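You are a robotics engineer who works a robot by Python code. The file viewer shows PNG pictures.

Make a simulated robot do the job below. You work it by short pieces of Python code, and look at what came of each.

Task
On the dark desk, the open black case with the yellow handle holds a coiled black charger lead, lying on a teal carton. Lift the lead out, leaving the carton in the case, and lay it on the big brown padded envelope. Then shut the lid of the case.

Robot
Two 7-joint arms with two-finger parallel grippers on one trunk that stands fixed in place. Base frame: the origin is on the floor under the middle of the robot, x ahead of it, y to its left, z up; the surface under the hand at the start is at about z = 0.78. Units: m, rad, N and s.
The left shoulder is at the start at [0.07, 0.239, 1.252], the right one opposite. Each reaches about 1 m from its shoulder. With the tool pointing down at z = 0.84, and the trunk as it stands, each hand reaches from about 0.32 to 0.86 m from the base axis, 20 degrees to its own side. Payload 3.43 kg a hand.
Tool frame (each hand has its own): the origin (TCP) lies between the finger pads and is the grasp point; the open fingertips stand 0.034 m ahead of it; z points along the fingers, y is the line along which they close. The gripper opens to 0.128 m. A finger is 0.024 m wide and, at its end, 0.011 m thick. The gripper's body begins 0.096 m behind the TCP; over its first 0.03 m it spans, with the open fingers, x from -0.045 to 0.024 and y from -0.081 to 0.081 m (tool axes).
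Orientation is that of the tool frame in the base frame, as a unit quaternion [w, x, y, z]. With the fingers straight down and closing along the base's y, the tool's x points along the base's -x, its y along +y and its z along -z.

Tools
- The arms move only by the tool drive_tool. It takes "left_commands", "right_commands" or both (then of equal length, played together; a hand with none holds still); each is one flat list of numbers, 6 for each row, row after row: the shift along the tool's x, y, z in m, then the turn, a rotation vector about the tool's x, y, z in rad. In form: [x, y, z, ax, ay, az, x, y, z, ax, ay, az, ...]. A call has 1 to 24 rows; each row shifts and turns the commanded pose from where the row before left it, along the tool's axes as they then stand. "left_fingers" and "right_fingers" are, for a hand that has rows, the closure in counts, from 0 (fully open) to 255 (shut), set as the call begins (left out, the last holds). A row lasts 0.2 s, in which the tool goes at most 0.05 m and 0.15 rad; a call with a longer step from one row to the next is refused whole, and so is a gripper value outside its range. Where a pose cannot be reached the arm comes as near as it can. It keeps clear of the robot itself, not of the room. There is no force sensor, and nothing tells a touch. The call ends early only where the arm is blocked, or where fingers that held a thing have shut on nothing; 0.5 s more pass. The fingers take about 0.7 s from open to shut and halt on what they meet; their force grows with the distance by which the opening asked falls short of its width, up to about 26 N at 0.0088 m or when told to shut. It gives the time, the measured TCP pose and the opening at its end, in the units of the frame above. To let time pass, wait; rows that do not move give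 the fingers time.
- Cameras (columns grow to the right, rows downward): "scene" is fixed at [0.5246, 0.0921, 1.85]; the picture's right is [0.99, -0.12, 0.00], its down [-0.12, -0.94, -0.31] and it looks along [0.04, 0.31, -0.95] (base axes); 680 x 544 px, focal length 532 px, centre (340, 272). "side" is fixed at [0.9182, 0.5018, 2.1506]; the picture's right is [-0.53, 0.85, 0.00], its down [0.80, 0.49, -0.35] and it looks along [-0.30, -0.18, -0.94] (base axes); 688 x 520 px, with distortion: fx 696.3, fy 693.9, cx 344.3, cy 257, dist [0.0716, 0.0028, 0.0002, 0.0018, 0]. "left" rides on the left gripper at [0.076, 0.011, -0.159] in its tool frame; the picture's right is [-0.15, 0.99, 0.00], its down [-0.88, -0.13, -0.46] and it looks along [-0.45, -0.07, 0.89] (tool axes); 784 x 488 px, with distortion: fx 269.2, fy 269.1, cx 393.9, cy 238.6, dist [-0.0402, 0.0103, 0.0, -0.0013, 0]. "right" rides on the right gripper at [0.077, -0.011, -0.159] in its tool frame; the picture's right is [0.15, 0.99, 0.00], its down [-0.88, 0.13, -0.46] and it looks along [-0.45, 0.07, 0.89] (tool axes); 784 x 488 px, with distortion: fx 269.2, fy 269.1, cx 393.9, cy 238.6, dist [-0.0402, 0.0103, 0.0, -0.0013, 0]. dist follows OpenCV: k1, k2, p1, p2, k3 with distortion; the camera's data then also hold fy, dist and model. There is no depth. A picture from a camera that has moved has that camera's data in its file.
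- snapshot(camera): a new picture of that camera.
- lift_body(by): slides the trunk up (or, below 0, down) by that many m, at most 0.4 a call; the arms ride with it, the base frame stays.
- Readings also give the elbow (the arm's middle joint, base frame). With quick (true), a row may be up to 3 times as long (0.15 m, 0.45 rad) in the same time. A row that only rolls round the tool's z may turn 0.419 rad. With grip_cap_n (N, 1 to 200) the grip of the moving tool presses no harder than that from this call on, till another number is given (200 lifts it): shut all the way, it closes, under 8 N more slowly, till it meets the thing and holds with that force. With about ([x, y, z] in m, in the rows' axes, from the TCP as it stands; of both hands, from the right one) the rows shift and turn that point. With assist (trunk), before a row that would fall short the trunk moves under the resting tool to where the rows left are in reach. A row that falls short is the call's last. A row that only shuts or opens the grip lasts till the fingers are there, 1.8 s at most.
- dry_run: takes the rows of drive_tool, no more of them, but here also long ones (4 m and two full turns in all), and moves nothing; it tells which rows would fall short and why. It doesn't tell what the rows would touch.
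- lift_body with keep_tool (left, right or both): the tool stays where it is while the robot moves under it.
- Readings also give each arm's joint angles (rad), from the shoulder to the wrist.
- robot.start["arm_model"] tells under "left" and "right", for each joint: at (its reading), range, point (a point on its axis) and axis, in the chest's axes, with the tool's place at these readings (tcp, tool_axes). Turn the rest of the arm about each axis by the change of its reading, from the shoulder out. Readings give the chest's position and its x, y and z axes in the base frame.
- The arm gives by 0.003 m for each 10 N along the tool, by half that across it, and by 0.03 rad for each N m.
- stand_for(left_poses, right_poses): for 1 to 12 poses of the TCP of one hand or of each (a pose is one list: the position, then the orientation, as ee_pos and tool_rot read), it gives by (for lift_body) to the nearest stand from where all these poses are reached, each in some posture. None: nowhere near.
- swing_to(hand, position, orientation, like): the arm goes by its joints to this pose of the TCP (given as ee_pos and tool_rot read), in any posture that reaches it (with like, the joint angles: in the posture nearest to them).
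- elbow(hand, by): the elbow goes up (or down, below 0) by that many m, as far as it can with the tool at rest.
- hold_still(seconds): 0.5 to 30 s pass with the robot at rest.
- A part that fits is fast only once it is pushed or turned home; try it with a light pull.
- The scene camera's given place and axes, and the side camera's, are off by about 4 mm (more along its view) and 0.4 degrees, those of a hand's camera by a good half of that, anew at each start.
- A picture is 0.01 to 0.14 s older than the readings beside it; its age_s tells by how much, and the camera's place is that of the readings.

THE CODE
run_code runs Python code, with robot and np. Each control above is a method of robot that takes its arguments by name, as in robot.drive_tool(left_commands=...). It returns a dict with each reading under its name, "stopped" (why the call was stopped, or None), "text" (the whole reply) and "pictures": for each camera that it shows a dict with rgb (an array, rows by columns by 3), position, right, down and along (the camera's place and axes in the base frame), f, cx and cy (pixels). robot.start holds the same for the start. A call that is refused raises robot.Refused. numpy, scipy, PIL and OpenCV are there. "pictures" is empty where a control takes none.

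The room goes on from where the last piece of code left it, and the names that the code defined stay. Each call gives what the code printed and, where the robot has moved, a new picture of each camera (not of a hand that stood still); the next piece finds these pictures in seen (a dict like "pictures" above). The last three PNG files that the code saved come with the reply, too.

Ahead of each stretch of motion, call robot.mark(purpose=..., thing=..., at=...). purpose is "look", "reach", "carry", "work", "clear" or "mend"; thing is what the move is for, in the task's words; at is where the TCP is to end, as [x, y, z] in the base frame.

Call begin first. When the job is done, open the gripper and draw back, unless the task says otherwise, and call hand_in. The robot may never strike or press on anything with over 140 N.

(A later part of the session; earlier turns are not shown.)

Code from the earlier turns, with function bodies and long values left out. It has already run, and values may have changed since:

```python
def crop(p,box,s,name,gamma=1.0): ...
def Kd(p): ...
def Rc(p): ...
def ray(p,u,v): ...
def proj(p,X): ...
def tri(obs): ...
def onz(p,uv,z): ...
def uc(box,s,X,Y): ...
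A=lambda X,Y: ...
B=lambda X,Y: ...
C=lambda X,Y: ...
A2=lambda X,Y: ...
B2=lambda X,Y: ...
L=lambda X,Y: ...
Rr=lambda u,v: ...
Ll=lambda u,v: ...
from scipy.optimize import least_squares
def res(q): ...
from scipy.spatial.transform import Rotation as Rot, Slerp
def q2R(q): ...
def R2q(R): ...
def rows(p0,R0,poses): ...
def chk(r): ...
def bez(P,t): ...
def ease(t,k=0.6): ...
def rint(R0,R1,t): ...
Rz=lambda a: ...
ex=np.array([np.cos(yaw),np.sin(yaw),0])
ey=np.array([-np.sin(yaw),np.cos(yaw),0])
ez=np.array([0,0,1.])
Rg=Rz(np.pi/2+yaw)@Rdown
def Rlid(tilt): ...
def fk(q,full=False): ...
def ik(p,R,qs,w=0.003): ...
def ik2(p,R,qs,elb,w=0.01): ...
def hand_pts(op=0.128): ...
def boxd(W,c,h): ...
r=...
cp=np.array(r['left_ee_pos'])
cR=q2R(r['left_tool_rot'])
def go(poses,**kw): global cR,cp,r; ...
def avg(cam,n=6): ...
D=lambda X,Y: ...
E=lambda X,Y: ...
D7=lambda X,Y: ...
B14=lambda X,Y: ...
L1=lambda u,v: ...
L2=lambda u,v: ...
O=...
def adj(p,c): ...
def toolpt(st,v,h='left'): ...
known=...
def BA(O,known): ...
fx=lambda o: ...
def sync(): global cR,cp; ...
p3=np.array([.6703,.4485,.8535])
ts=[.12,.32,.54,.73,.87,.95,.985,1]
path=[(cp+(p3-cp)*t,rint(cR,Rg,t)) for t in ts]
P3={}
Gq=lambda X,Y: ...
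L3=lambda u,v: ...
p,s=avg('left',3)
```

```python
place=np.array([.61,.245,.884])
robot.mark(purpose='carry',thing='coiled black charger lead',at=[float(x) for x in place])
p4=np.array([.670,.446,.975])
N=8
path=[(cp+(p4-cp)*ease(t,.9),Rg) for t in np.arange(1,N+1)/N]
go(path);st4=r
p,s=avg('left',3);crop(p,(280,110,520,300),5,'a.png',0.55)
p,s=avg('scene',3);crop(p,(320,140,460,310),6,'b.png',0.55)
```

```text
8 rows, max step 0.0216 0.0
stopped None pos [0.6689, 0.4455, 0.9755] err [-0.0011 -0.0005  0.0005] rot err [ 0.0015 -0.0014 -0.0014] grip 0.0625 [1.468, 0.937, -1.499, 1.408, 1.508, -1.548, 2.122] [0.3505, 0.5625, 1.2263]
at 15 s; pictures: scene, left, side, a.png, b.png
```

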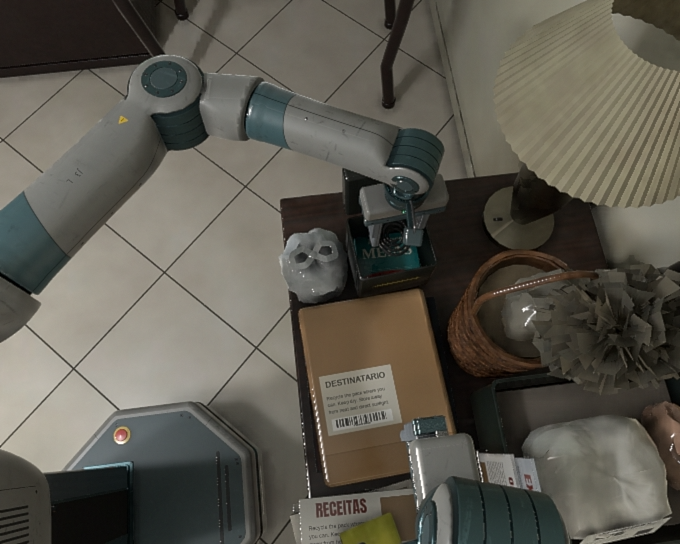

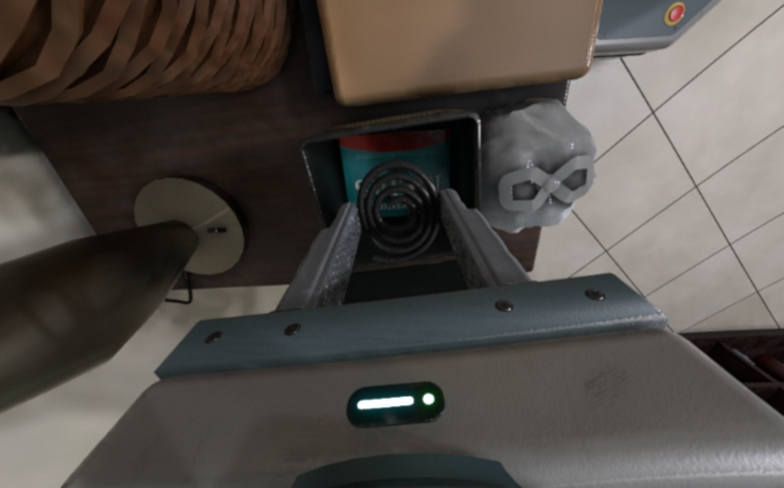

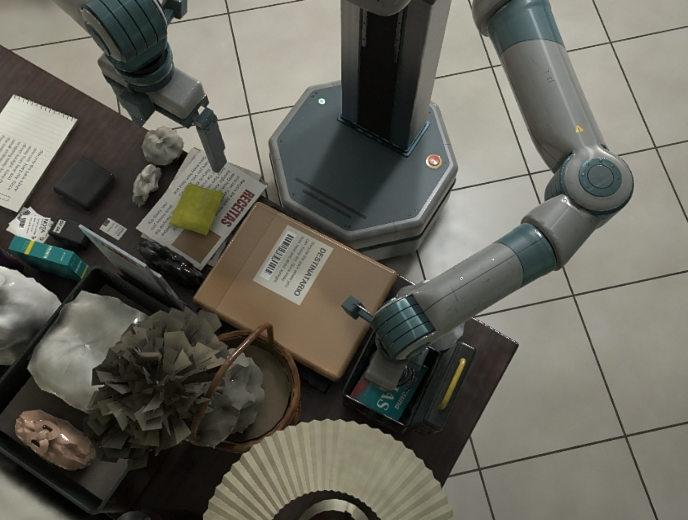

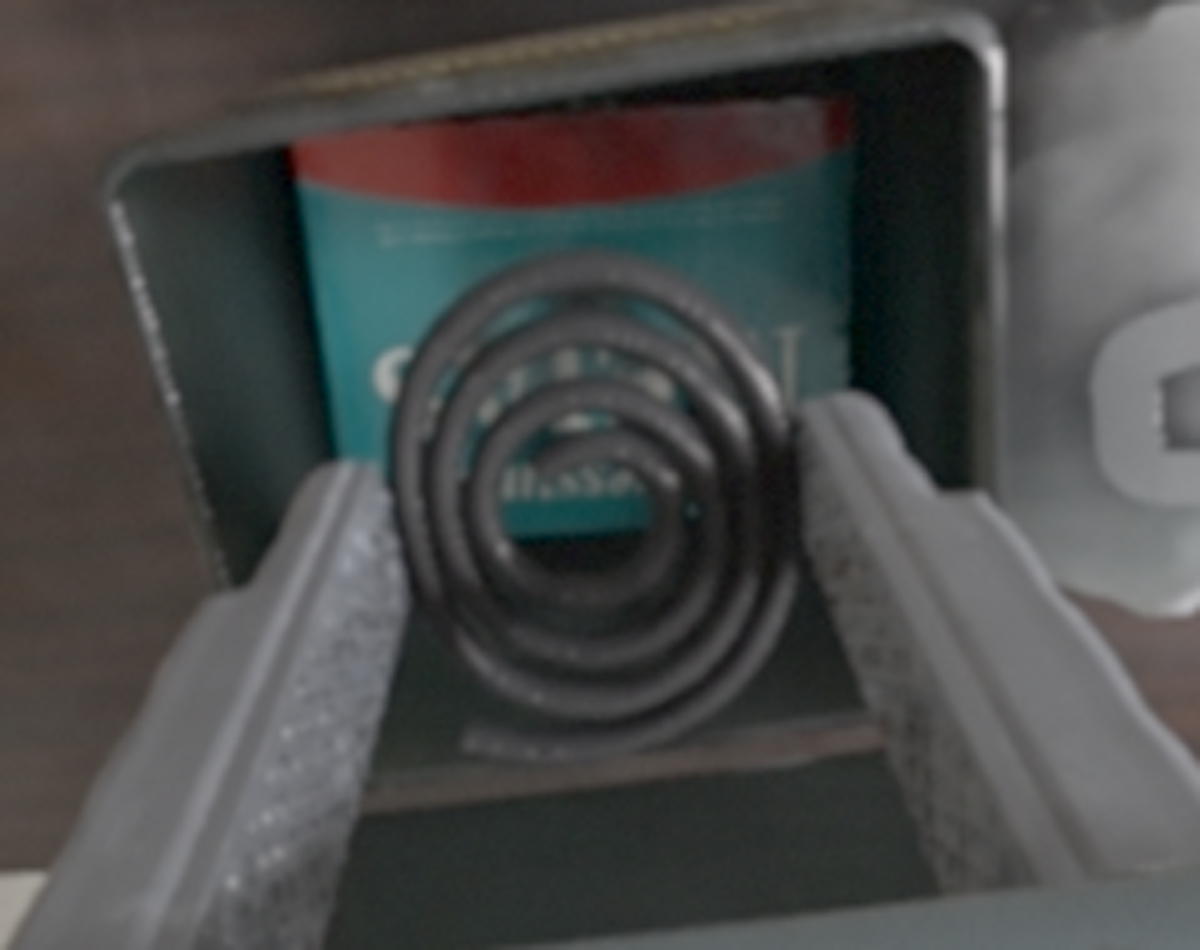

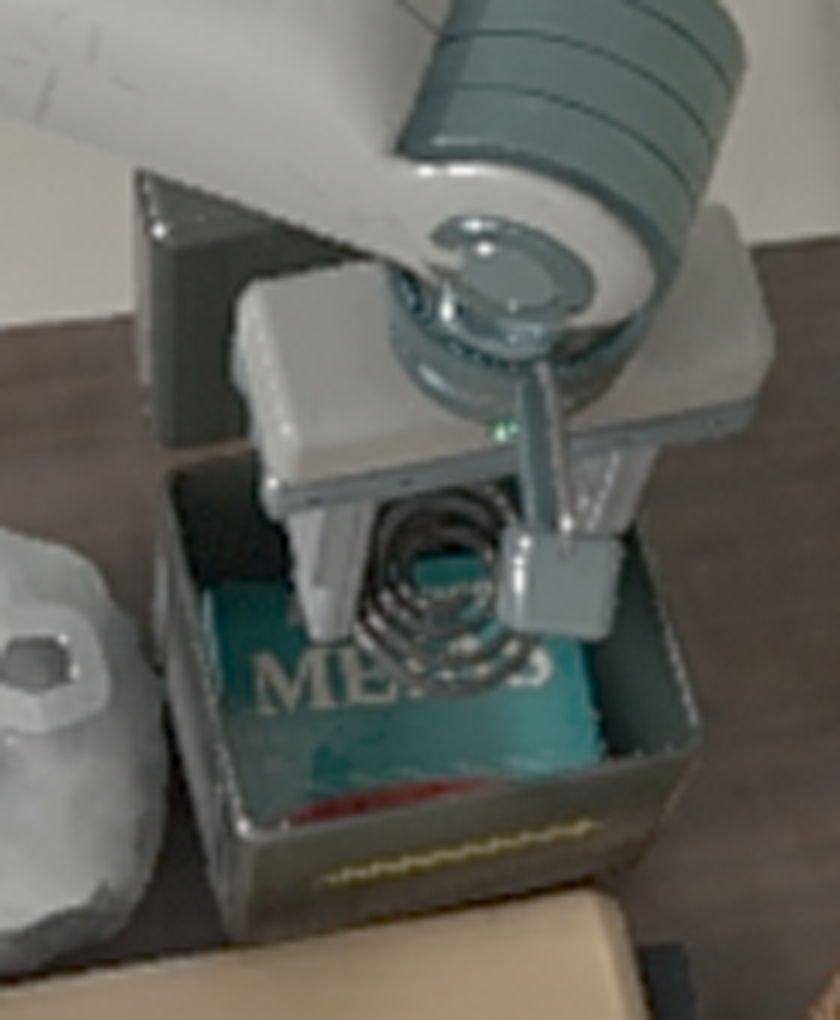

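```python
p5=np.array([.605,.235,.887])
robot.mark(purpose='carry',thing='coiled black charger lead',at=[float(x) for x in p5])
N=14
path=[(bez([cp,[.645,.34,.985],[.605,.235,.975],[.605,.235,.92],p5],ease(t,.8)),Rg) for t in np.arange(1,N+1)/N]
print(np.array([p for p,R in path]))
assert all(p[2]>.955 for p,R in path if p[1]>.325)
go(path);st5=r
P5={};P5['left'],s=avg('left',3);P5['left']['name']='left';crop(P5['left'],(260,0,640,300),3,'a.png',0.8)
p,s=avg('scene',3);crop(p,(300,260,460,420),6,'b.png',0.7)
```

```text
[[0.6673 0.435  0.976 ]
 [0.6623 0.4153 0.9772]
 [0.6551 0.3889 0.978 ]
 [0.6462 0.3585 0.9772]
 [0.6366 0.3273 0.974 ]
 [0.6272 0.2985 0.9677]
 [0.6191 0.2744 0.9583]
 [0.6128 0.2566 0.9462]
 [0.6087 0.2451 0.9327]
 [0.6064 0.2388 0.9191]
 [0.6054 0.236  0.907 ]
 [0.6051 0.2352 0.8972]
 [0.605  0.235  0.8905]
 [0.605  0.235  0.887 ]]
14 rows, max step 0.0328 0.0
stopped None pos [0.6048, 0.2342, 0.8862] err [-0.0002 -0.0008 -0.0008] rot err [ 0.0015 -0.0014 -0.0014] grip 0.0625 [1.34, 0.733, -1.574, 1.749, 1.368, -1.447, 2.683] [0.4008, 0.5017, 1.176]
at 19 s; pictures: scene, left, side, a.png, b.png
```

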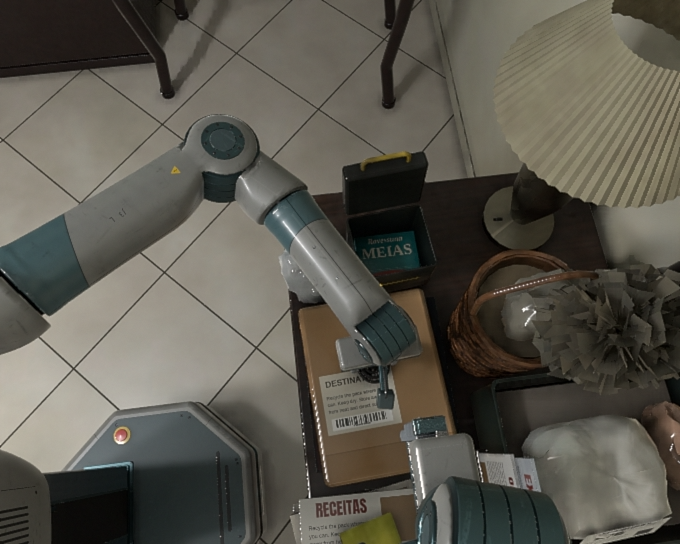

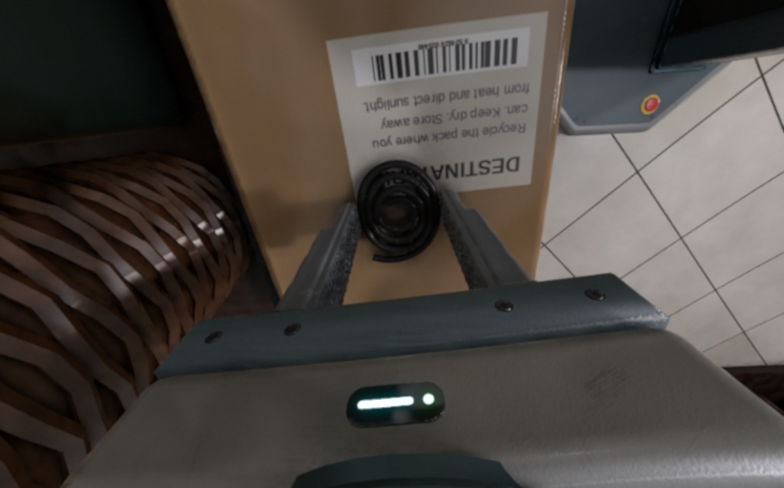

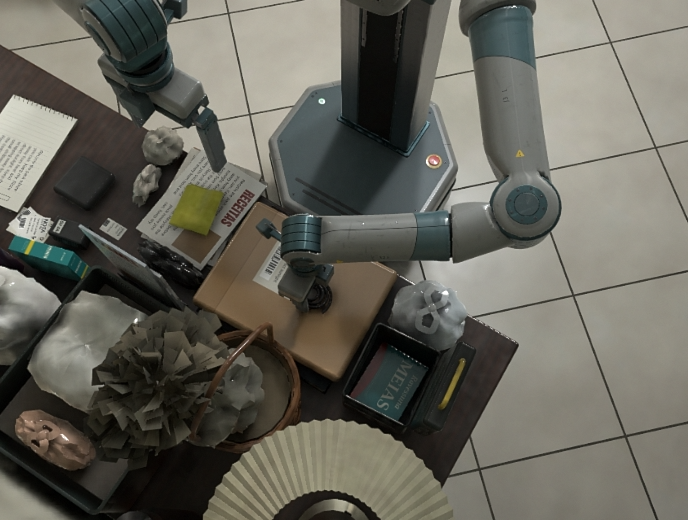

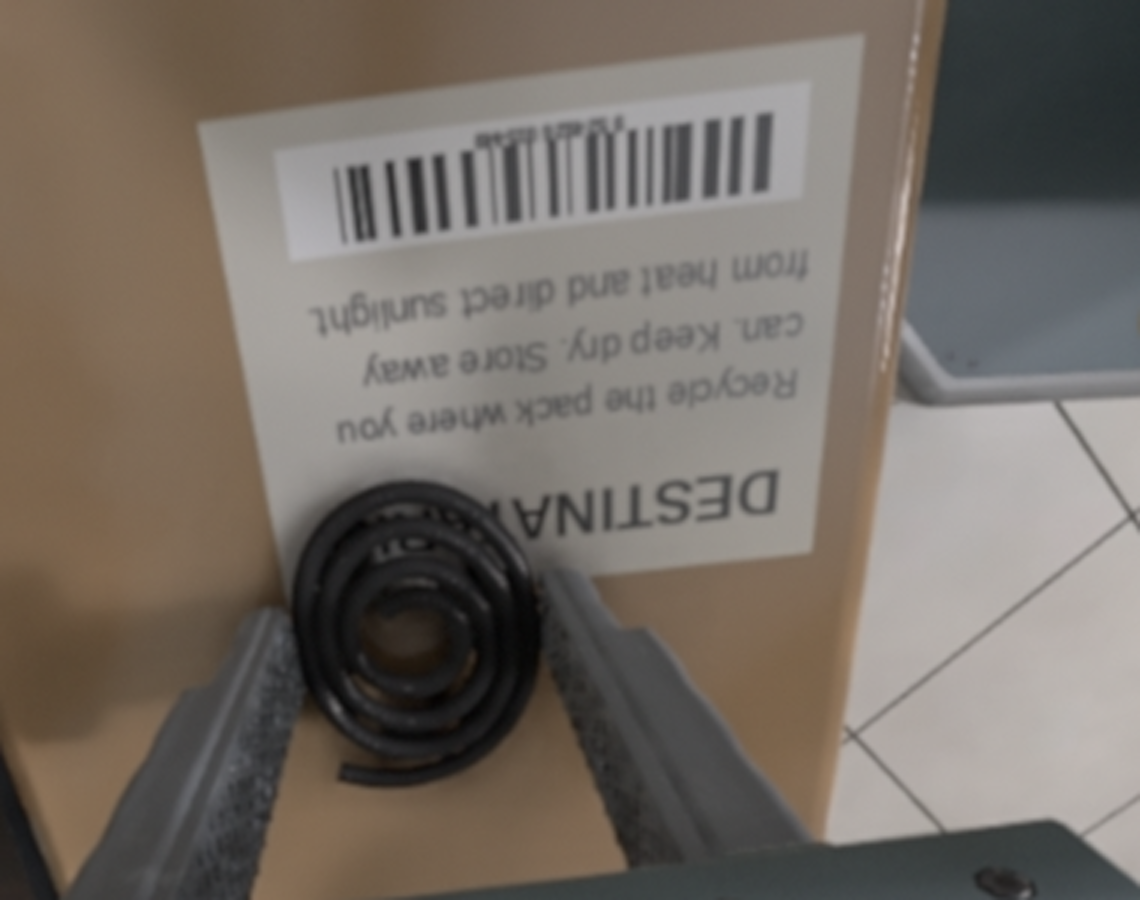

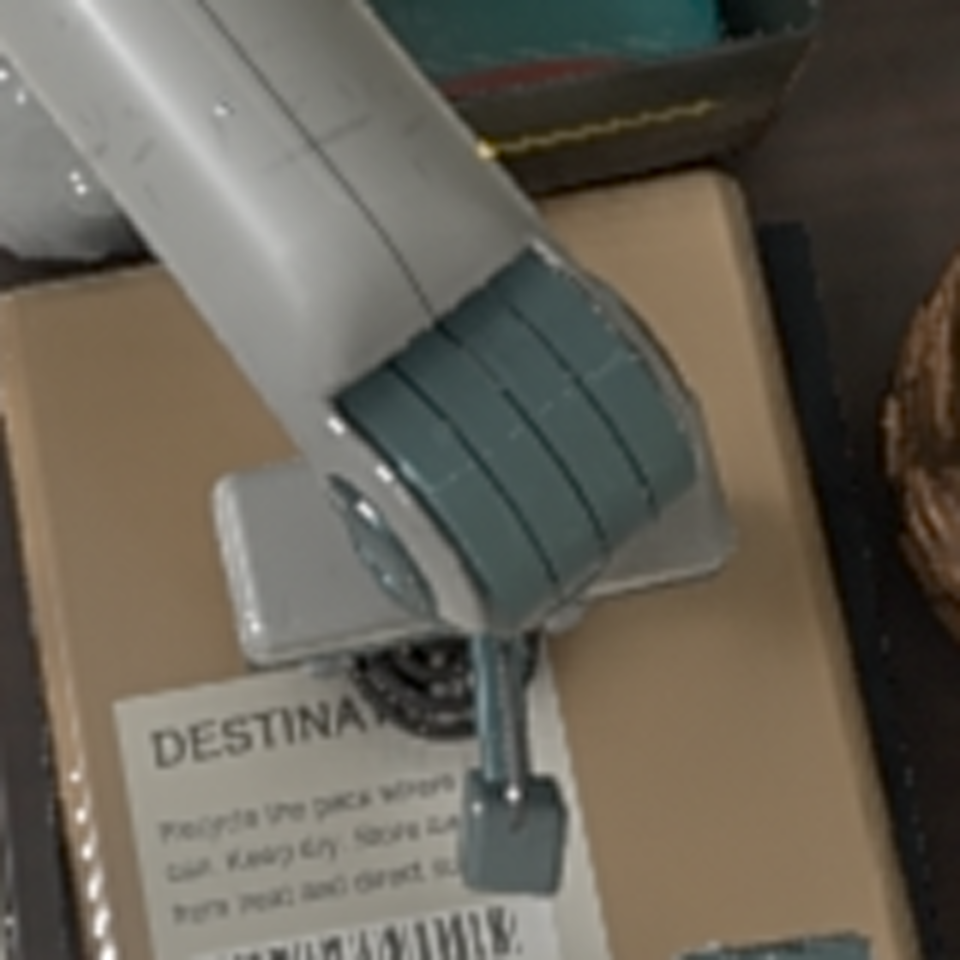

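```python
K5=lambda X,Y:(P5['left'],uc((260,0),3,X,Y))
O['label TL']=O['label TL']+[K5(812,552)];O['label BL']=O['label BL']+[K5(864,34)];O['label BR']=O['label BR']+[K5(198,123)]
O['estop'].append((P5['left'],np.array([651,104.5])))
cal,X=BA(O,known)
PS={}
for c in ('scene','side','right'):
    PS[c],s=avg(c,8);PS[c]['name']=c
crop(PS['scene'],(335,145,435,230),11,'a.png',0.55)
crop(PS['side'],(395,330,485,440),10,'b.png',0.55)
crop(PS['right'],(590,165,730,285),8,'c.png',0.55)
```

```text
scene [ 0.0033  0.0018  0.0068 -0.0002  0.0004 -0.0027]
side [-0.0005  0.0049  0.0069 -0.0011 -0.0022 -0.0016]
right [-0.003   0.0027  0.0012 -0.0001  0.0005 -0.0062]
left [-0.0048  0.0021  0.001   0.0036 -0.0033 -0.0059]
S [0.7136 0.461  0.8205] sd 0.0018 0.6
a [0.7024 0.486  0.819 ] sd 0.0016 0.9
Mfoot [0.6205 0.4532 0.8134] sd 0.0039 0.1
R [0.6384 0.4875 0.8196] sd 0.002 0.6
carton fl [0.7328 0.5016 0.817 ] sd 0.002 1.1
carton nl [0.6071 0.5002 0.8178] sd 0.002 0.7
carton nr [0.6071 0.401  0.816 ] sd 0.0081 0.3
coil tip [0.677  0.4402 0.8195] sd 0.0027 1.1
coil end [0.6912 0.4831 0.8227] sd 0.002 0.7
rim nr [0.6032 0.3843 0.9023] sd 0.0013 1.6
rim fr [0.746  0.3959 0.9021] sd 0.0015 1.5
rim fl [0.7372 0.5168 0.9038] sd 0.0019 0.9
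label TL [0.5038 0.2228 0.847 ] sd 0.0013 0.3
label TR [0.6379 0.2302 0.8493] sd 0.0024 0.9
label BL [0.5084 0.1161 0.8452] sd 0.0014 0.7
label BR [0.6435 0.123  0.8466] sd 0.0026 0.8
desk corner [0.4617 0.6274 0.7795] sd 0.0031 1.6
switch [0.9144 0.5058 0.8132] sd 0.0026 1.1
estop [-0.0816  0.2069  0.272 ] sd 0.0045 1.3
Mfoot2 [0.6234 0.4707 0.8223] sd 0.0025 0.4
I top [0.6742 0.4516 0.819 ] sd 0.0046 0.6
txt l [0.7168 0.4236 0.8129] sd 0.0068 0.6
txt r [0.6248 0.4205 0.8282] sd 0.0054 0.3
red l [0.7327 0.4105 0.8157] sd 0.0098 1.2
red r [0.6086 0.4098 0.8235] sd 0.0051 0.1
[array([1. , 0.6]), array([1.6, 0.6]), array([0.2, 0.9]), array([0.4, 1.1]), array([ 0.2, -0.2]), array([ 1.2, -0.6]), array([-0.1, -2.1])]
at 19 s; pictures: a.png, b.png, c.png
```

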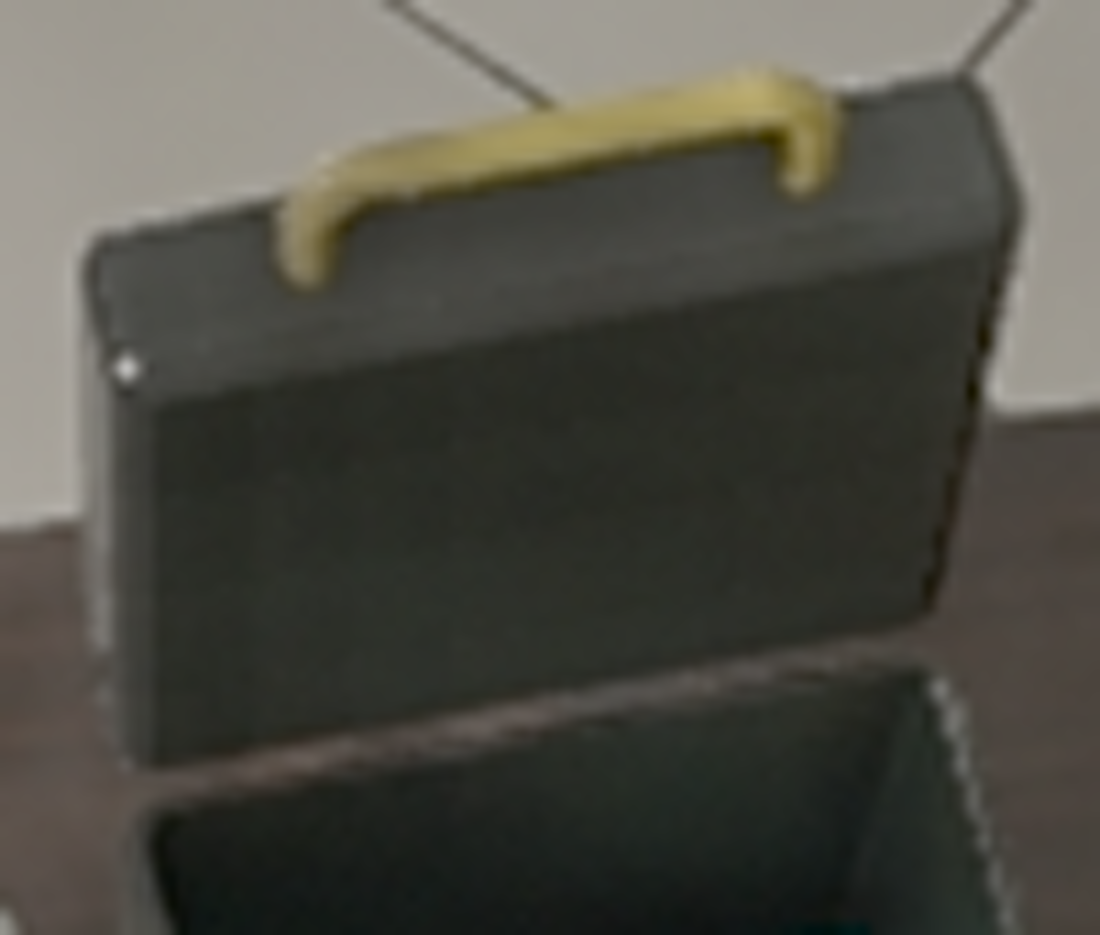

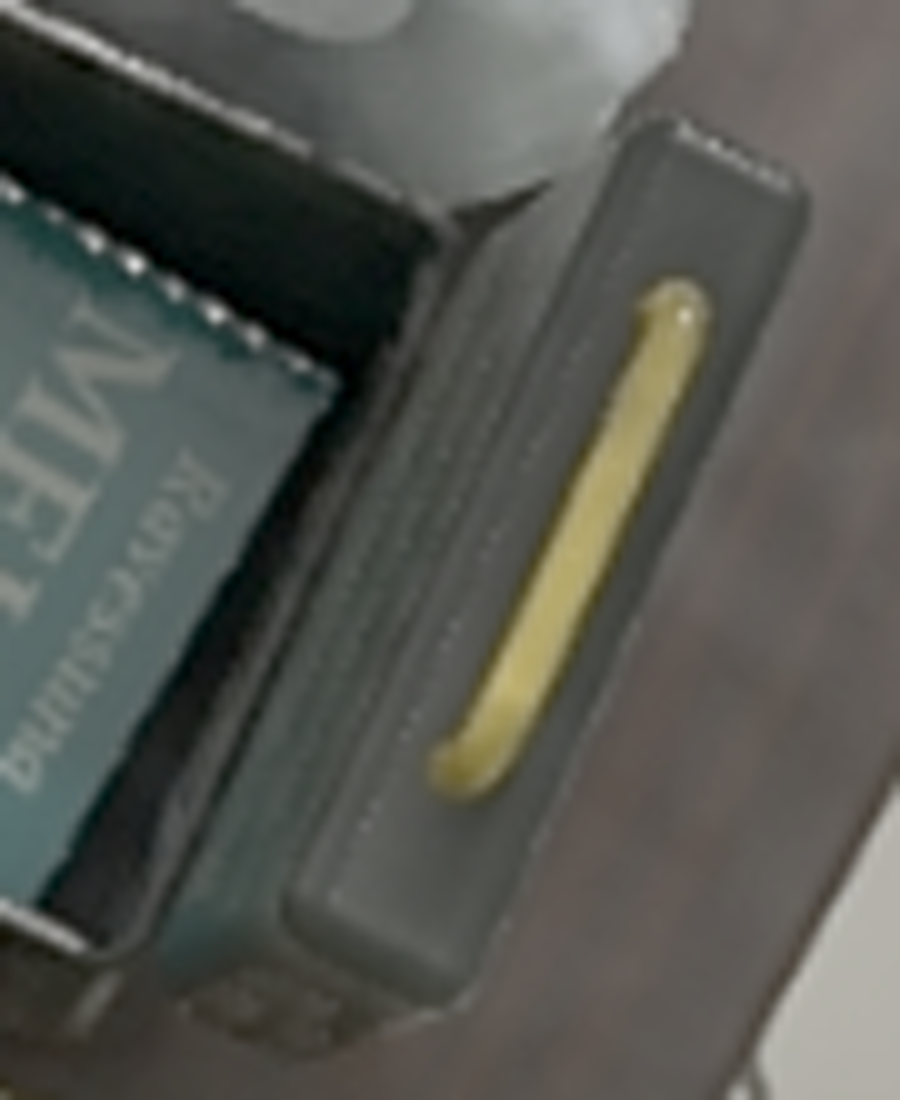

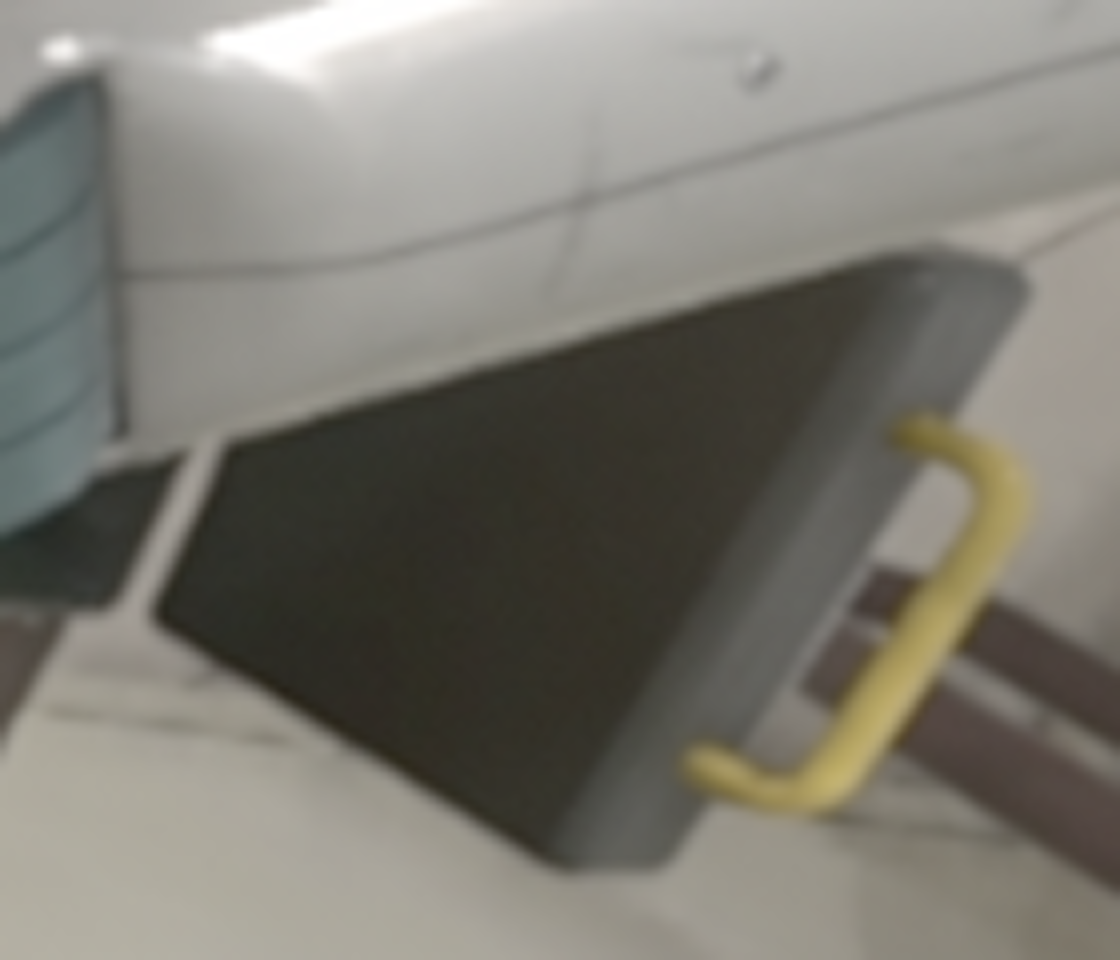

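```python
Aa=lambda X_,Y:(PS['scene'],uc((335,145),11,X_,Y))
Bb=lambda X_,Y:(PS['side'],uc((395,330),10,X_,Y))
Cc=lambda X_,Y:(PS['right'],uc((590,165),8,X_,Y))
org=np.array([.67,.45,0])
def line2d(obs):
    Am=np.zeros((2,2));b=np.zeros(2);LL=[]
    for o in obs:
        c,d=ray(fx(o)[0],*o[1]);c=np.array([(c-org)@ey,c[2]]);d=np.array([d@ey,d[2]]);d/=np.linalg.norm(d)
        Mm=np.eye(2)-np.outer(d,d);Am+=Mm;b+=Mm@c;LL.append((c,d))
    x=np.linalg.solve(Am,b)
    return x,np.array([(x-c)@[-d[1],d[0]] for c,d in LL])
print('bar',*line2d([Aa(420,162),Aa(700,110),Bb(645,400),Bb(515,700),Cc(970,565),Cc(865,730),L(818,700)]))
print('feet',*line2d([Aa(305,268),Aa(803,175),Cc(912,432),Cc(703,765),L(795,622)]))
for n,o in dict(n=[Aa(305,268),Cc(912,432),L(795,622)],f=[Aa(803,175),Cc(703,765),Bb(455,765)]).items():
    w,e=tri([fx(a) for a in o]);print(n,w,(w-org)@ex,(w-org)@ey,e)
print('lid inner top edge',*line2d([Aa(300,345),Aa(850,238),Bb(560,290),Bb(350,770),Cc(830,420),Cc(650,730)]))
print('lid outer top edge',*line2d([Aa(200,213),Aa(900,82),Bb(750,370),Bb(530,870),Cc(900,510),Cc(780,700)]))
print('lid inner bottom edge',*line2d([Aa(300,738),Aa(800,640),Cc(205,500),Cc(170,580),D(400,938),D(900,878),E(600,820),E(850,795),Bb(385,440),Bb(215,830)]))
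print('rim back outer edge',*line2d([Aa(300,778),Aa(800,682),Cc(165,500),Cc(125,580),D(400,893),D(900,828),E(600,792),E(850,762),Bb(370,440),Bb(198,830)]))
print('rim front',[( (X[k]-org)@ex,(X[k]-org)@ey) for k in ('rim nr','rim fr','rim fl')])
```

```text
bar [0.0947 1.0563] [ 0.0009  0.001  -0.0007 -0.0013 -0.0003 -0.0007  0.0009]
feet [0.0917 1.0358] [ 0.0009  0.0011 -0.0007 -0.0004 -0.001 ]
n [0.6225 0.5388 1.0346] -0.04010138515698415 0.09240171176748835 [array([ 0.1, -0.6]), array([-0.5, -1. ]), array([-0.1,  0.7])]
f [0.7022 0.545  1.0354] 0.03990018911213804 0.09206521694843608 [array([ 0.3, -0.8]), array([-0. , -0.7]), array([-0.6, -0.1])]
lid inner top edge [0.0786 1.0331] [-0.0005 -0.0009  0.001  -0.0003  0.0008 -0.    ]
lid outer top edge [0.1093 1.0283] [ 0.0015  0.0016 -0.0007 -0.001  -0.0009 -0.0009]
lid inner bottom edge [0.0663 0.9123] [-0.0012 -0.0013 -0.0005 -0.0009  0.0011  0.0001  0.0027  0.0005  0.0005
 -0.001 ]
rim back outer edge [0.0639 0.9013] [-0.001  -0.0008 -0.0015 -0.0007  0.0013  0.0011  0.0019  0.0006  0.0001
 -0.0011]
rim front [(np.float64(-0.0719508395254864), np.float64(-0.06001766008235893)), (np.float64(0.0713105964198441), np.float64(-0.06018137037800236)), (np.float64(0.07248561643540366), np.float64(0.061068972470207414))]
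at 19 s; pictures: none, as the robot has not moved
```

```python
for n,o in dict(hfoot=[A2(533,335),B2(303,430)],htop=[A2(560,295),B2(295,387)]).items(): print(n,*tri([fx(a) for a in o]))
sc=[A2(525,290),A2(540,380),A2(560,215),A2(650,178),A2(620,455)];sd=[B2(230,402),B2(330,437),B2(373,520),B2(355,625),B2(250,700)]
rb=least_squares(lambda q:[np.linalg.norm(onz(*fx(o),q[2])[:2]-q[:2])-q[3] for o in sc+sd],[.9,.28,1,.1]);print('basket rim',rb.x)
hinge=org+0.0645*ey+0.9055*ez
bar0=org+0.0947*ey+1.0563*ez
OPEN=96.0
def lidpose(a,depth=.025):
    # a: degrees turned from the open position
    b=hinge+Rot.from_rotvec(ex*np.radians(a)).as_matrix()@(bar0-hinge)
    R=Rlid(8+(54-8)*a/OPEN)
    return b-depth*R[:,2],R
pg,Rh=lidpose(0);ppre=pg-0.035*Rh[:,2]
p6=p5-np.array([0,0,.003])
N=15
tr=[]
for t in np.arange(1,N+1)/N:
    tr.append((bez([p6,p6+[0,0,.13],[.63,.33,1.15],[.66,.48,1.15],ppre],ease(t,.7)),rint(Rg,Rh,ease(np.clip((t-.13)/.87,0,1),.35))))
chk(rows(p6,Rg,tr));print(np.array([p for p,R in tr]))
H2=hand_pts(.088)
print('lid clr',[round(boxd(H2@R.T+p,np.array([.662,.541,.98]),np.array([.076,.02,.082])),3) for p,R in tr])
arc=[lidpose(a) for a in (0,24,48,72,96)]
for p,R in arc: print(p,'wrist',p-.236*R[:,2])
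print(robot.dry_run(left_commands=rows(cp,cR,tr+arc))['text'])
```

```text
hfoot [0.7561 0.2636 1.0388] [array([-0.4, -0.3]), array([-0.4,  0.1])]
htop [0.75   0.2647 1.1295] [array([-0.3, -0.2]), array([-0.3,  0.1])]
basket rim [0.8452 0.2633 1.0376 0.0947]
15 rows, max step 0.0436 0.142
[[0.6051 0.2355 0.8991]
 [0.6058 0.2381 0.9225]
 [0.6075 0.2446 0.9524]
 [0.6105 0.2569 0.9866]
 [0.615  0.2759 1.0221]
 [0.621  0.3017 1.0558]
 [0.628  0.3333 1.085 ]
 [0.6355 0.3688 1.1076]
 [0.6429 0.4056 1.1227]
 [0.6495 0.4409 1.1305]
 [0.6549 0.4722 1.1321]
 [0.6588 0.4977 1.1294]
 [0.6612 0.5166 1.1246]
 [0.6625 0.5291 1.1195]
 [0.6629 0.5361 1.1157]]
lid clr [np.float64(0.233), np.float64(0.23), np.float64(0.224), np.float64(0.212), np.float64(0.202), np.float64(0.182), np.float64(0.143), np.float64(0.103), np.float64(0.069), np.float64(0.046), np.float64(0.041), np.float64(0.038), np.float64(0.034), np.float64(0.033), np.float64(0.028)]
[0.6625 0.5409 1.0811] wrist [0.6652 0.5082 1.3148]
[0.6682 0.4723 1.0791] wrist [0.6746 0.3938 1.3016]
[0.6733 0.4099 1.0503] wrist [0.6833 0.2888 1.2526]
[0.6771 0.3638 0.9993] wrist [0.6901 0.2049 1.1733]
[0.6789 0.3415 0.9345] wrist [0.6946 0.1512 1.0732]
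every row is in reach
at 19 s; pictures: scene, side
```

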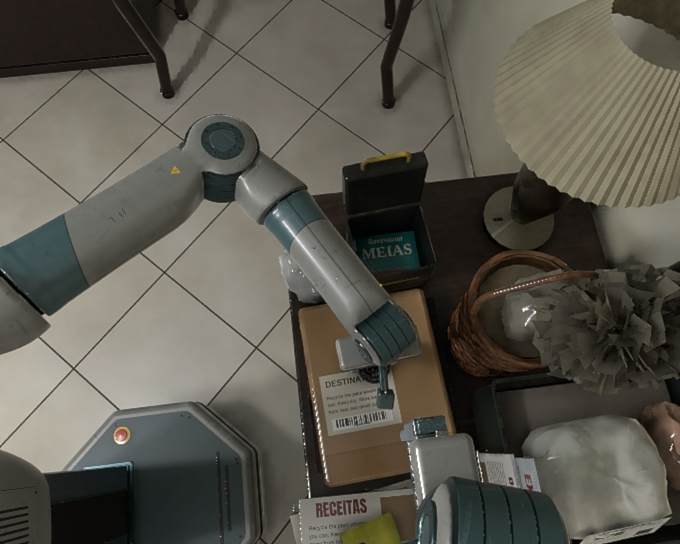

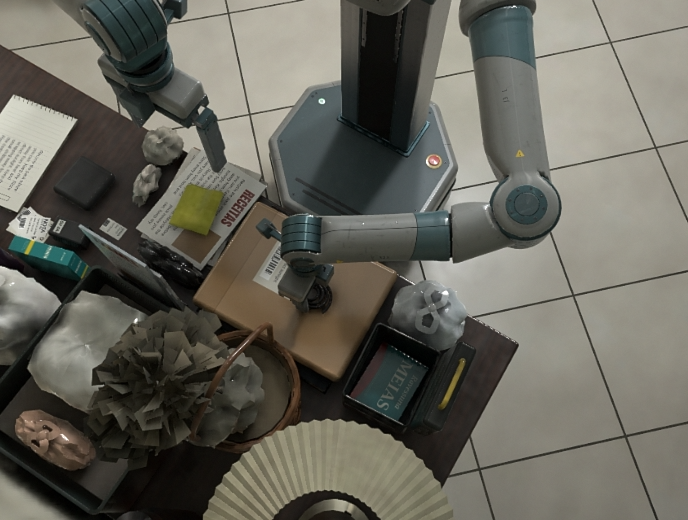

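```python
def lidpose(a,depth=.026):
    b=hinge+Rot.from_rotvec(ex*np.radians(a)).as_matrix()@(bar0-hinge)
    R=Rlid(8+(57-8)*a/OPEN)@Rot.from_rotvec([0,-np.radians(20),0]).as_matrix()
    return b-depth*R[:,2],R
pg,Rh=lidpose(0);ppre=pg-0.04*Rh[:,2]
N=16
tr=[]
for t in np.arange(1,N+1)/N:
    tr.append((bez([p6,p6+[0,0,.13],[.61,.33,1.14],[.625,.48,1.145],ppre],ease(t,.7)),rint(Rg,Rh,ease(np.clip((t-.125)/.875,0,1),.35))))
chk(rows(p6,Rg,tr))
print('lid clr',np.array([boxd(H2@R.T+p,np.array([.662,.541,.98]),np.array([.076,.02,.082])) for p,R in tr]))
th=np.linspace(0,6.28,60)
bask=np.r_[np.c_[.8452+.1*np.cos(th),.2633+.1*np.sin(th),np.full(60,1.04)],[[.745,.264,z] for z in np.linspace(1.04,1.15,8)]]
rf=np.array([[.605,.108,z] for z in np.linspace(1.235,1.4,8)])
from scipy.spatial.distance import cdist
arc=[lidpose(a) for a in np.linspace(0,96,7)]
for p,R in tr[3:9]+arc:
    W=hand_pts(.02)@R.T+p;ax_=np.array([p-k*R[:,2] for k in (.17,.2,.236)])
    print(p,'basket',cdist(W,bask).min().round(3),(cdist(ax_,bask).min()-.06).round(3),'right hand',(cdist(ax_,rf).min()-.06).round(3),cdist(W,rf).min().round(3),'zmin',W[:,2].min().round(3))
print(robot.dry_run(left_commands=rows(cp,cR,tr+arc))['text'])
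```

```text
16 rows, max step 0.0398 0.136
lid clr [0.2329 0.2308 0.2269 0.2178 0.2084 0.1935 0.1588 0.1202 0.0822 0.0523
 0.0374 0.0336 0.0329 0.0309 0.0325 0.0276]
[0.6061 0.2532 0.9764] basket 0.058 0.083 right hand 0.077 0.071 zmin 0.942
[0.6072 0.2692 1.0086] basket 0.057 0.086 right hand 0.086 0.057 zmin 0.973
[0.6089 0.2912 1.0401] basket 0.059 0.097 right hand 0.102 0.07 zmin 1.005
[0.6112 0.3188 1.0686] basket 0.069 0.114 right hand 0.124 0.1 zmin 1.033
[0.6141 0.3506 1.0924] basket 0.09 0.135 right hand 0.151 0.137 zmin 1.057
[0.6175 0.3846 1.1102] basket 0.112 0.158 right hand 0.182 0.178 zmin 1.074
[0.6537 0.5403 1.0805] basket 0.203 0.243 right hand 0.336 0.33 zmin 1.042
[0.6574 0.4943 1.0822] basket 0.15 0.186 right hand 0.259 0.269 zmin 1.042
[0.6611 0.4494 1.0717] basket 0.106 0.131 right hand 0.184 0.217 zmin 1.03
[0.6645 0.4089 1.0495] basket 0.079 0.086 right hand 0.116 0.188 zmin 1.008
[0.6672 0.3758 1.0173] basket 0.066 0.067 right hand 0.067 0.179 zmin 0.976
[0.6691 0.3524 0.9775] basket 0.059 0.069 right hand 0.072 0.186 zmin 0.938
[0.6701 0.3405 0.9331] basket 0.066 0.072 right hand 0.126 0.214 zmin 0.896
every row is in reach
at 19 s; pictures: scene, side
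```

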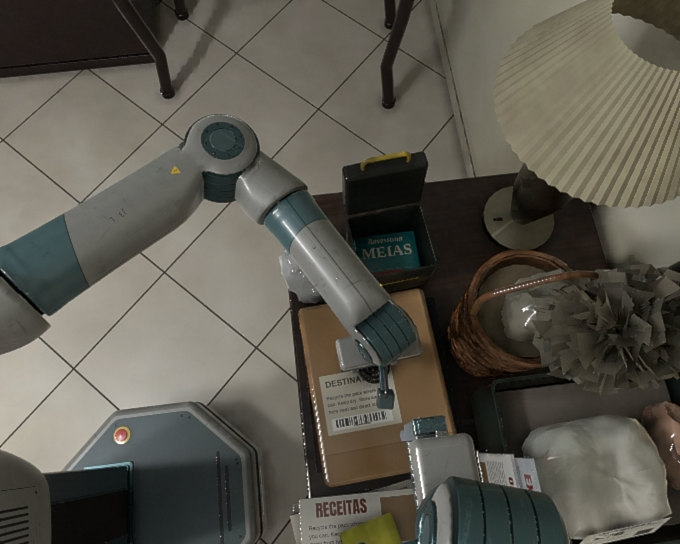

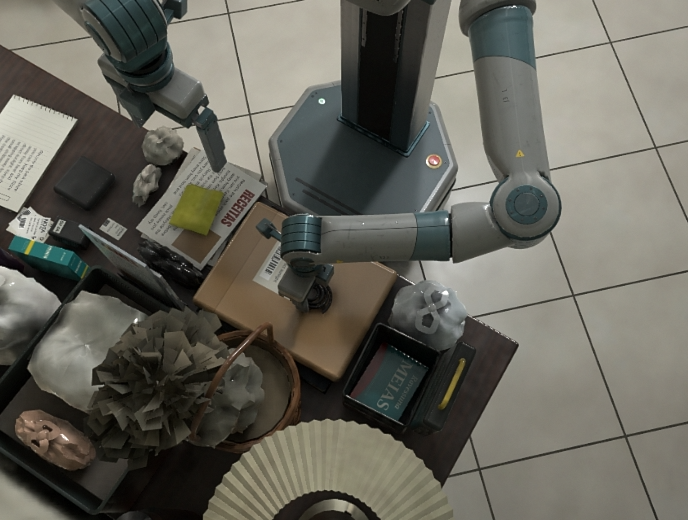

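```python
robot.mark(purpose='carry',thing='coiled black charger lead',at=[float(x) for x in p6])
go([(p6,Rg)])
robot.mark(purpose='clear',thing='coiled black charger lead',at=[float(x) for x in p6])
go([(p6,Rg)],left_fingers=80);
```

```text
1 rows, max step 0.003 0.0
stopped None pos [0.6068, 0.234, 0.8833] err [ 0.0018 -0.001  -0.0007] rot err [ 0.0015 -0.0014 -0.0014] grip 0.0625 [1.335, 0.733, -1.576, 1.749, 1.363, -1.443, 2.683] [0.4028, 0.5019, 1.1731]
1 rows, max step 0.0 0.0
stopped None pos [0.6068, 0.2339, 0.883] err [ 0.0018 -0.0011 -0.001 ] rot err [ 0.      0.     -0.0014] grip 0.0876 [1.335, 0.733, -1.576, 1.747, 1.365, -1.442, 2.681] [0.4028, 0.5019, 1.1731]
at 20 s; pictures: scene, left, side
```

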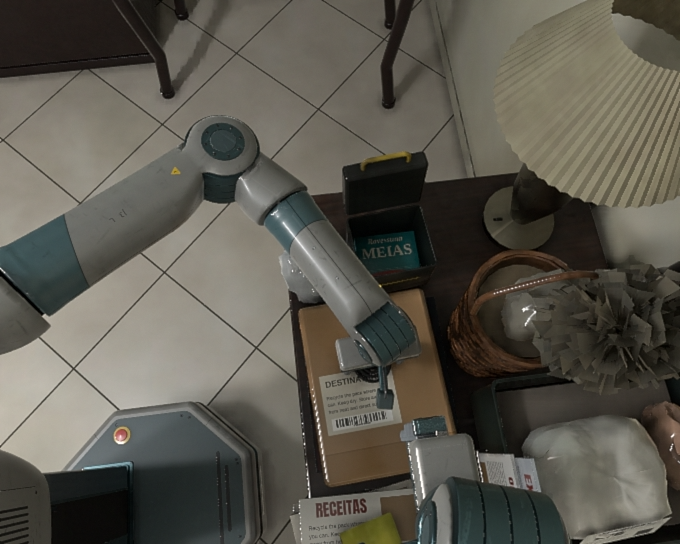

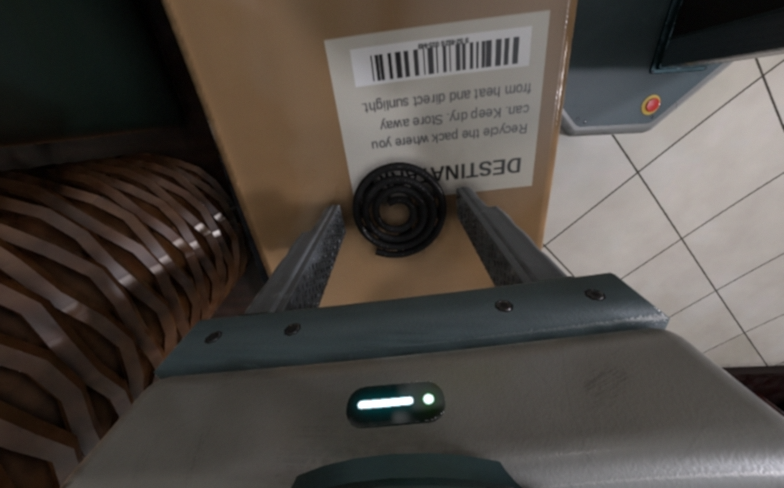

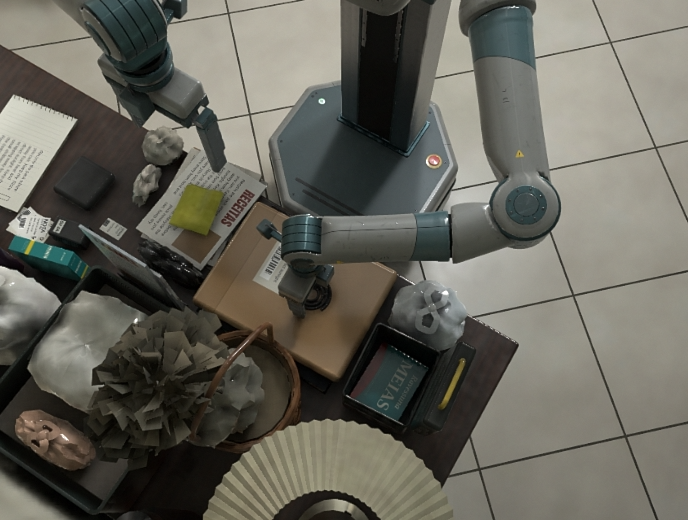

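```python
robot.mark(purpose='reach',thing='yellow handle of the lid of the case',at=[float(x) for x in pg])
go(tr);st6=r
P6={};P6['left'],s=avg('left',4);P6['left']['name']='left';crop(P6['left'],(260,110,520,320),4.5,'a.png',0.6)
pl=adj(P6['left'],cal['left'])
for n,w in dict(b0=bar0-.025*ex,b1=bar0+.025*ex,h0=hinge-.07*ex,h1=hinge+.07*ex).items(): print(n,(proj(pl,w)[0]-[260,110]+.5)*4.5-.5)
```

```text
16 rows, max step 0.0398 0.136
stopped None pos [0.6381, 0.5307, 1.1192] err [-0.0024 -0.0032  0.0015] rot err [ 0.002  -0.0036  0.0037] grip 0.0876 [1.703, 1.206, -1.501, 1.724, 1.33, -1.534, 0.564] [0.2502, 0.6293, 1.2799]
b0 [620.0957 288.3513]
b1 [649.871  486.6524]
h0 [ 345.8472 -174.5536]
h1 [470.1695 304.4465]
at 23 s; pictures: scene, left, side, a.png
```

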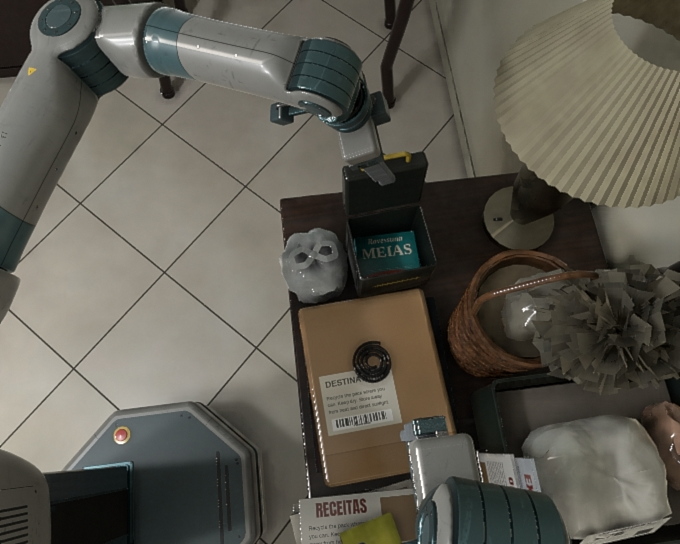

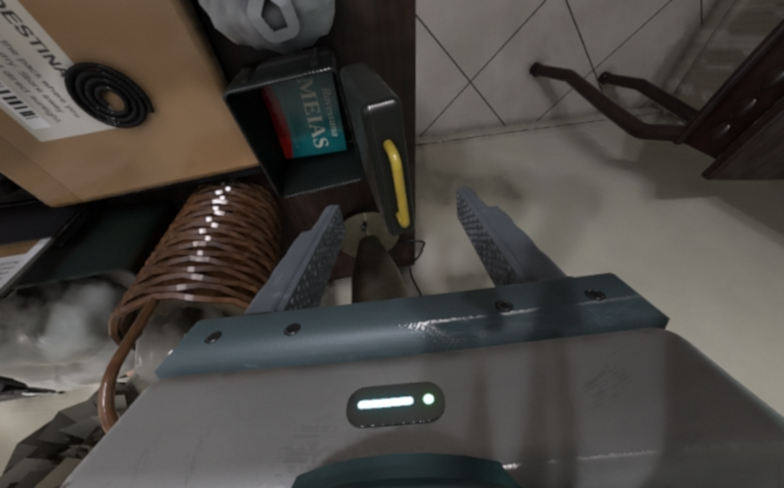

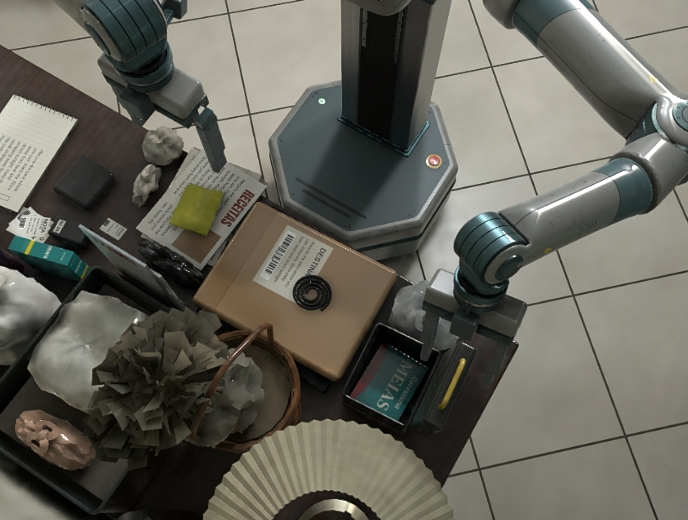

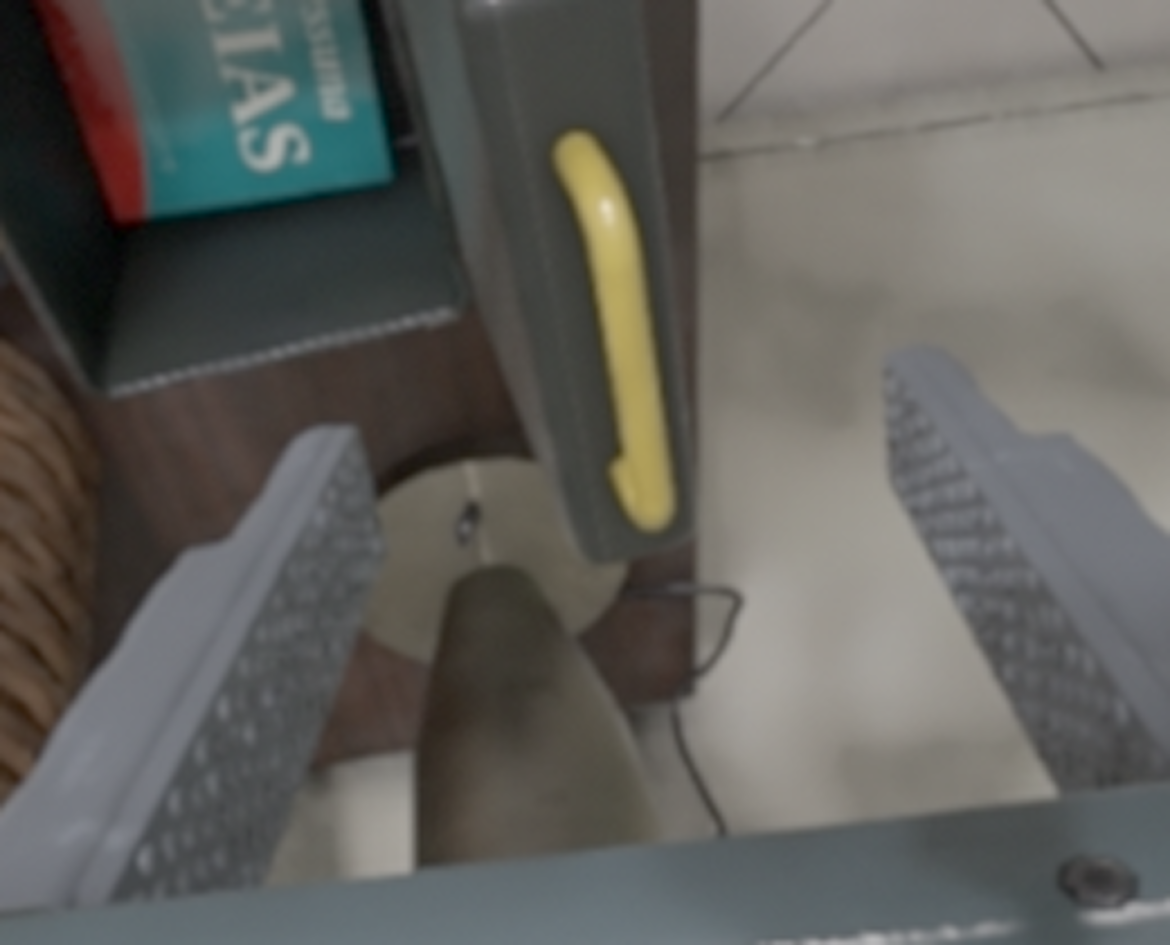

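```python
cp=cp+0.7*(np.array(r['left_ee_pos'])-cp)
path=[(cp+(pg-cp)*t,Rh) for t in (.15,.45,.75,.93,1)]
go(path,left_fingers=200)
err=np.array(r['left_ee_pos'])-pg
if np.linalg.norm(err)<.004:
    go([(cp,cR)],left_fingers=255,grip_cap_n=5)
p,s=avg('left',3);crop(p,(280,70,520,300),4.5,'a.png',0.6)
p,s=avg('right',4);crop(p,(590,150,760,290),6,'b.png',0.6)
```

```text
5 rows, max step 0.0126 0.0
stopped None pos [0.6555, 0.5399, 1.0805] err [ 0.0018 -0.0004  0.    ] rot err [ 0.002  -0.0056  0.0036] grip 0.0592 [1.632, 1.192, -1.515, 1.67, 1.297, -1.452, 0.543] [0.2579, 0.6246, 1.2645]
1 rows, max step 0.0 0.0
stopped None pos [0.6559, 0.54, 1.0806] err [ 0.0022 -0.0003  0.0001] rot err [ 0.0042 -0.0079  0.0038] grip 0.0078 [1.653, 1.192, -1.545, 1.669, 1.304, -1.438, 0.543] [0.259, 0.6233, 1.2678]
at 29 s; pictures: scene, left, side, a.png, b.png
```

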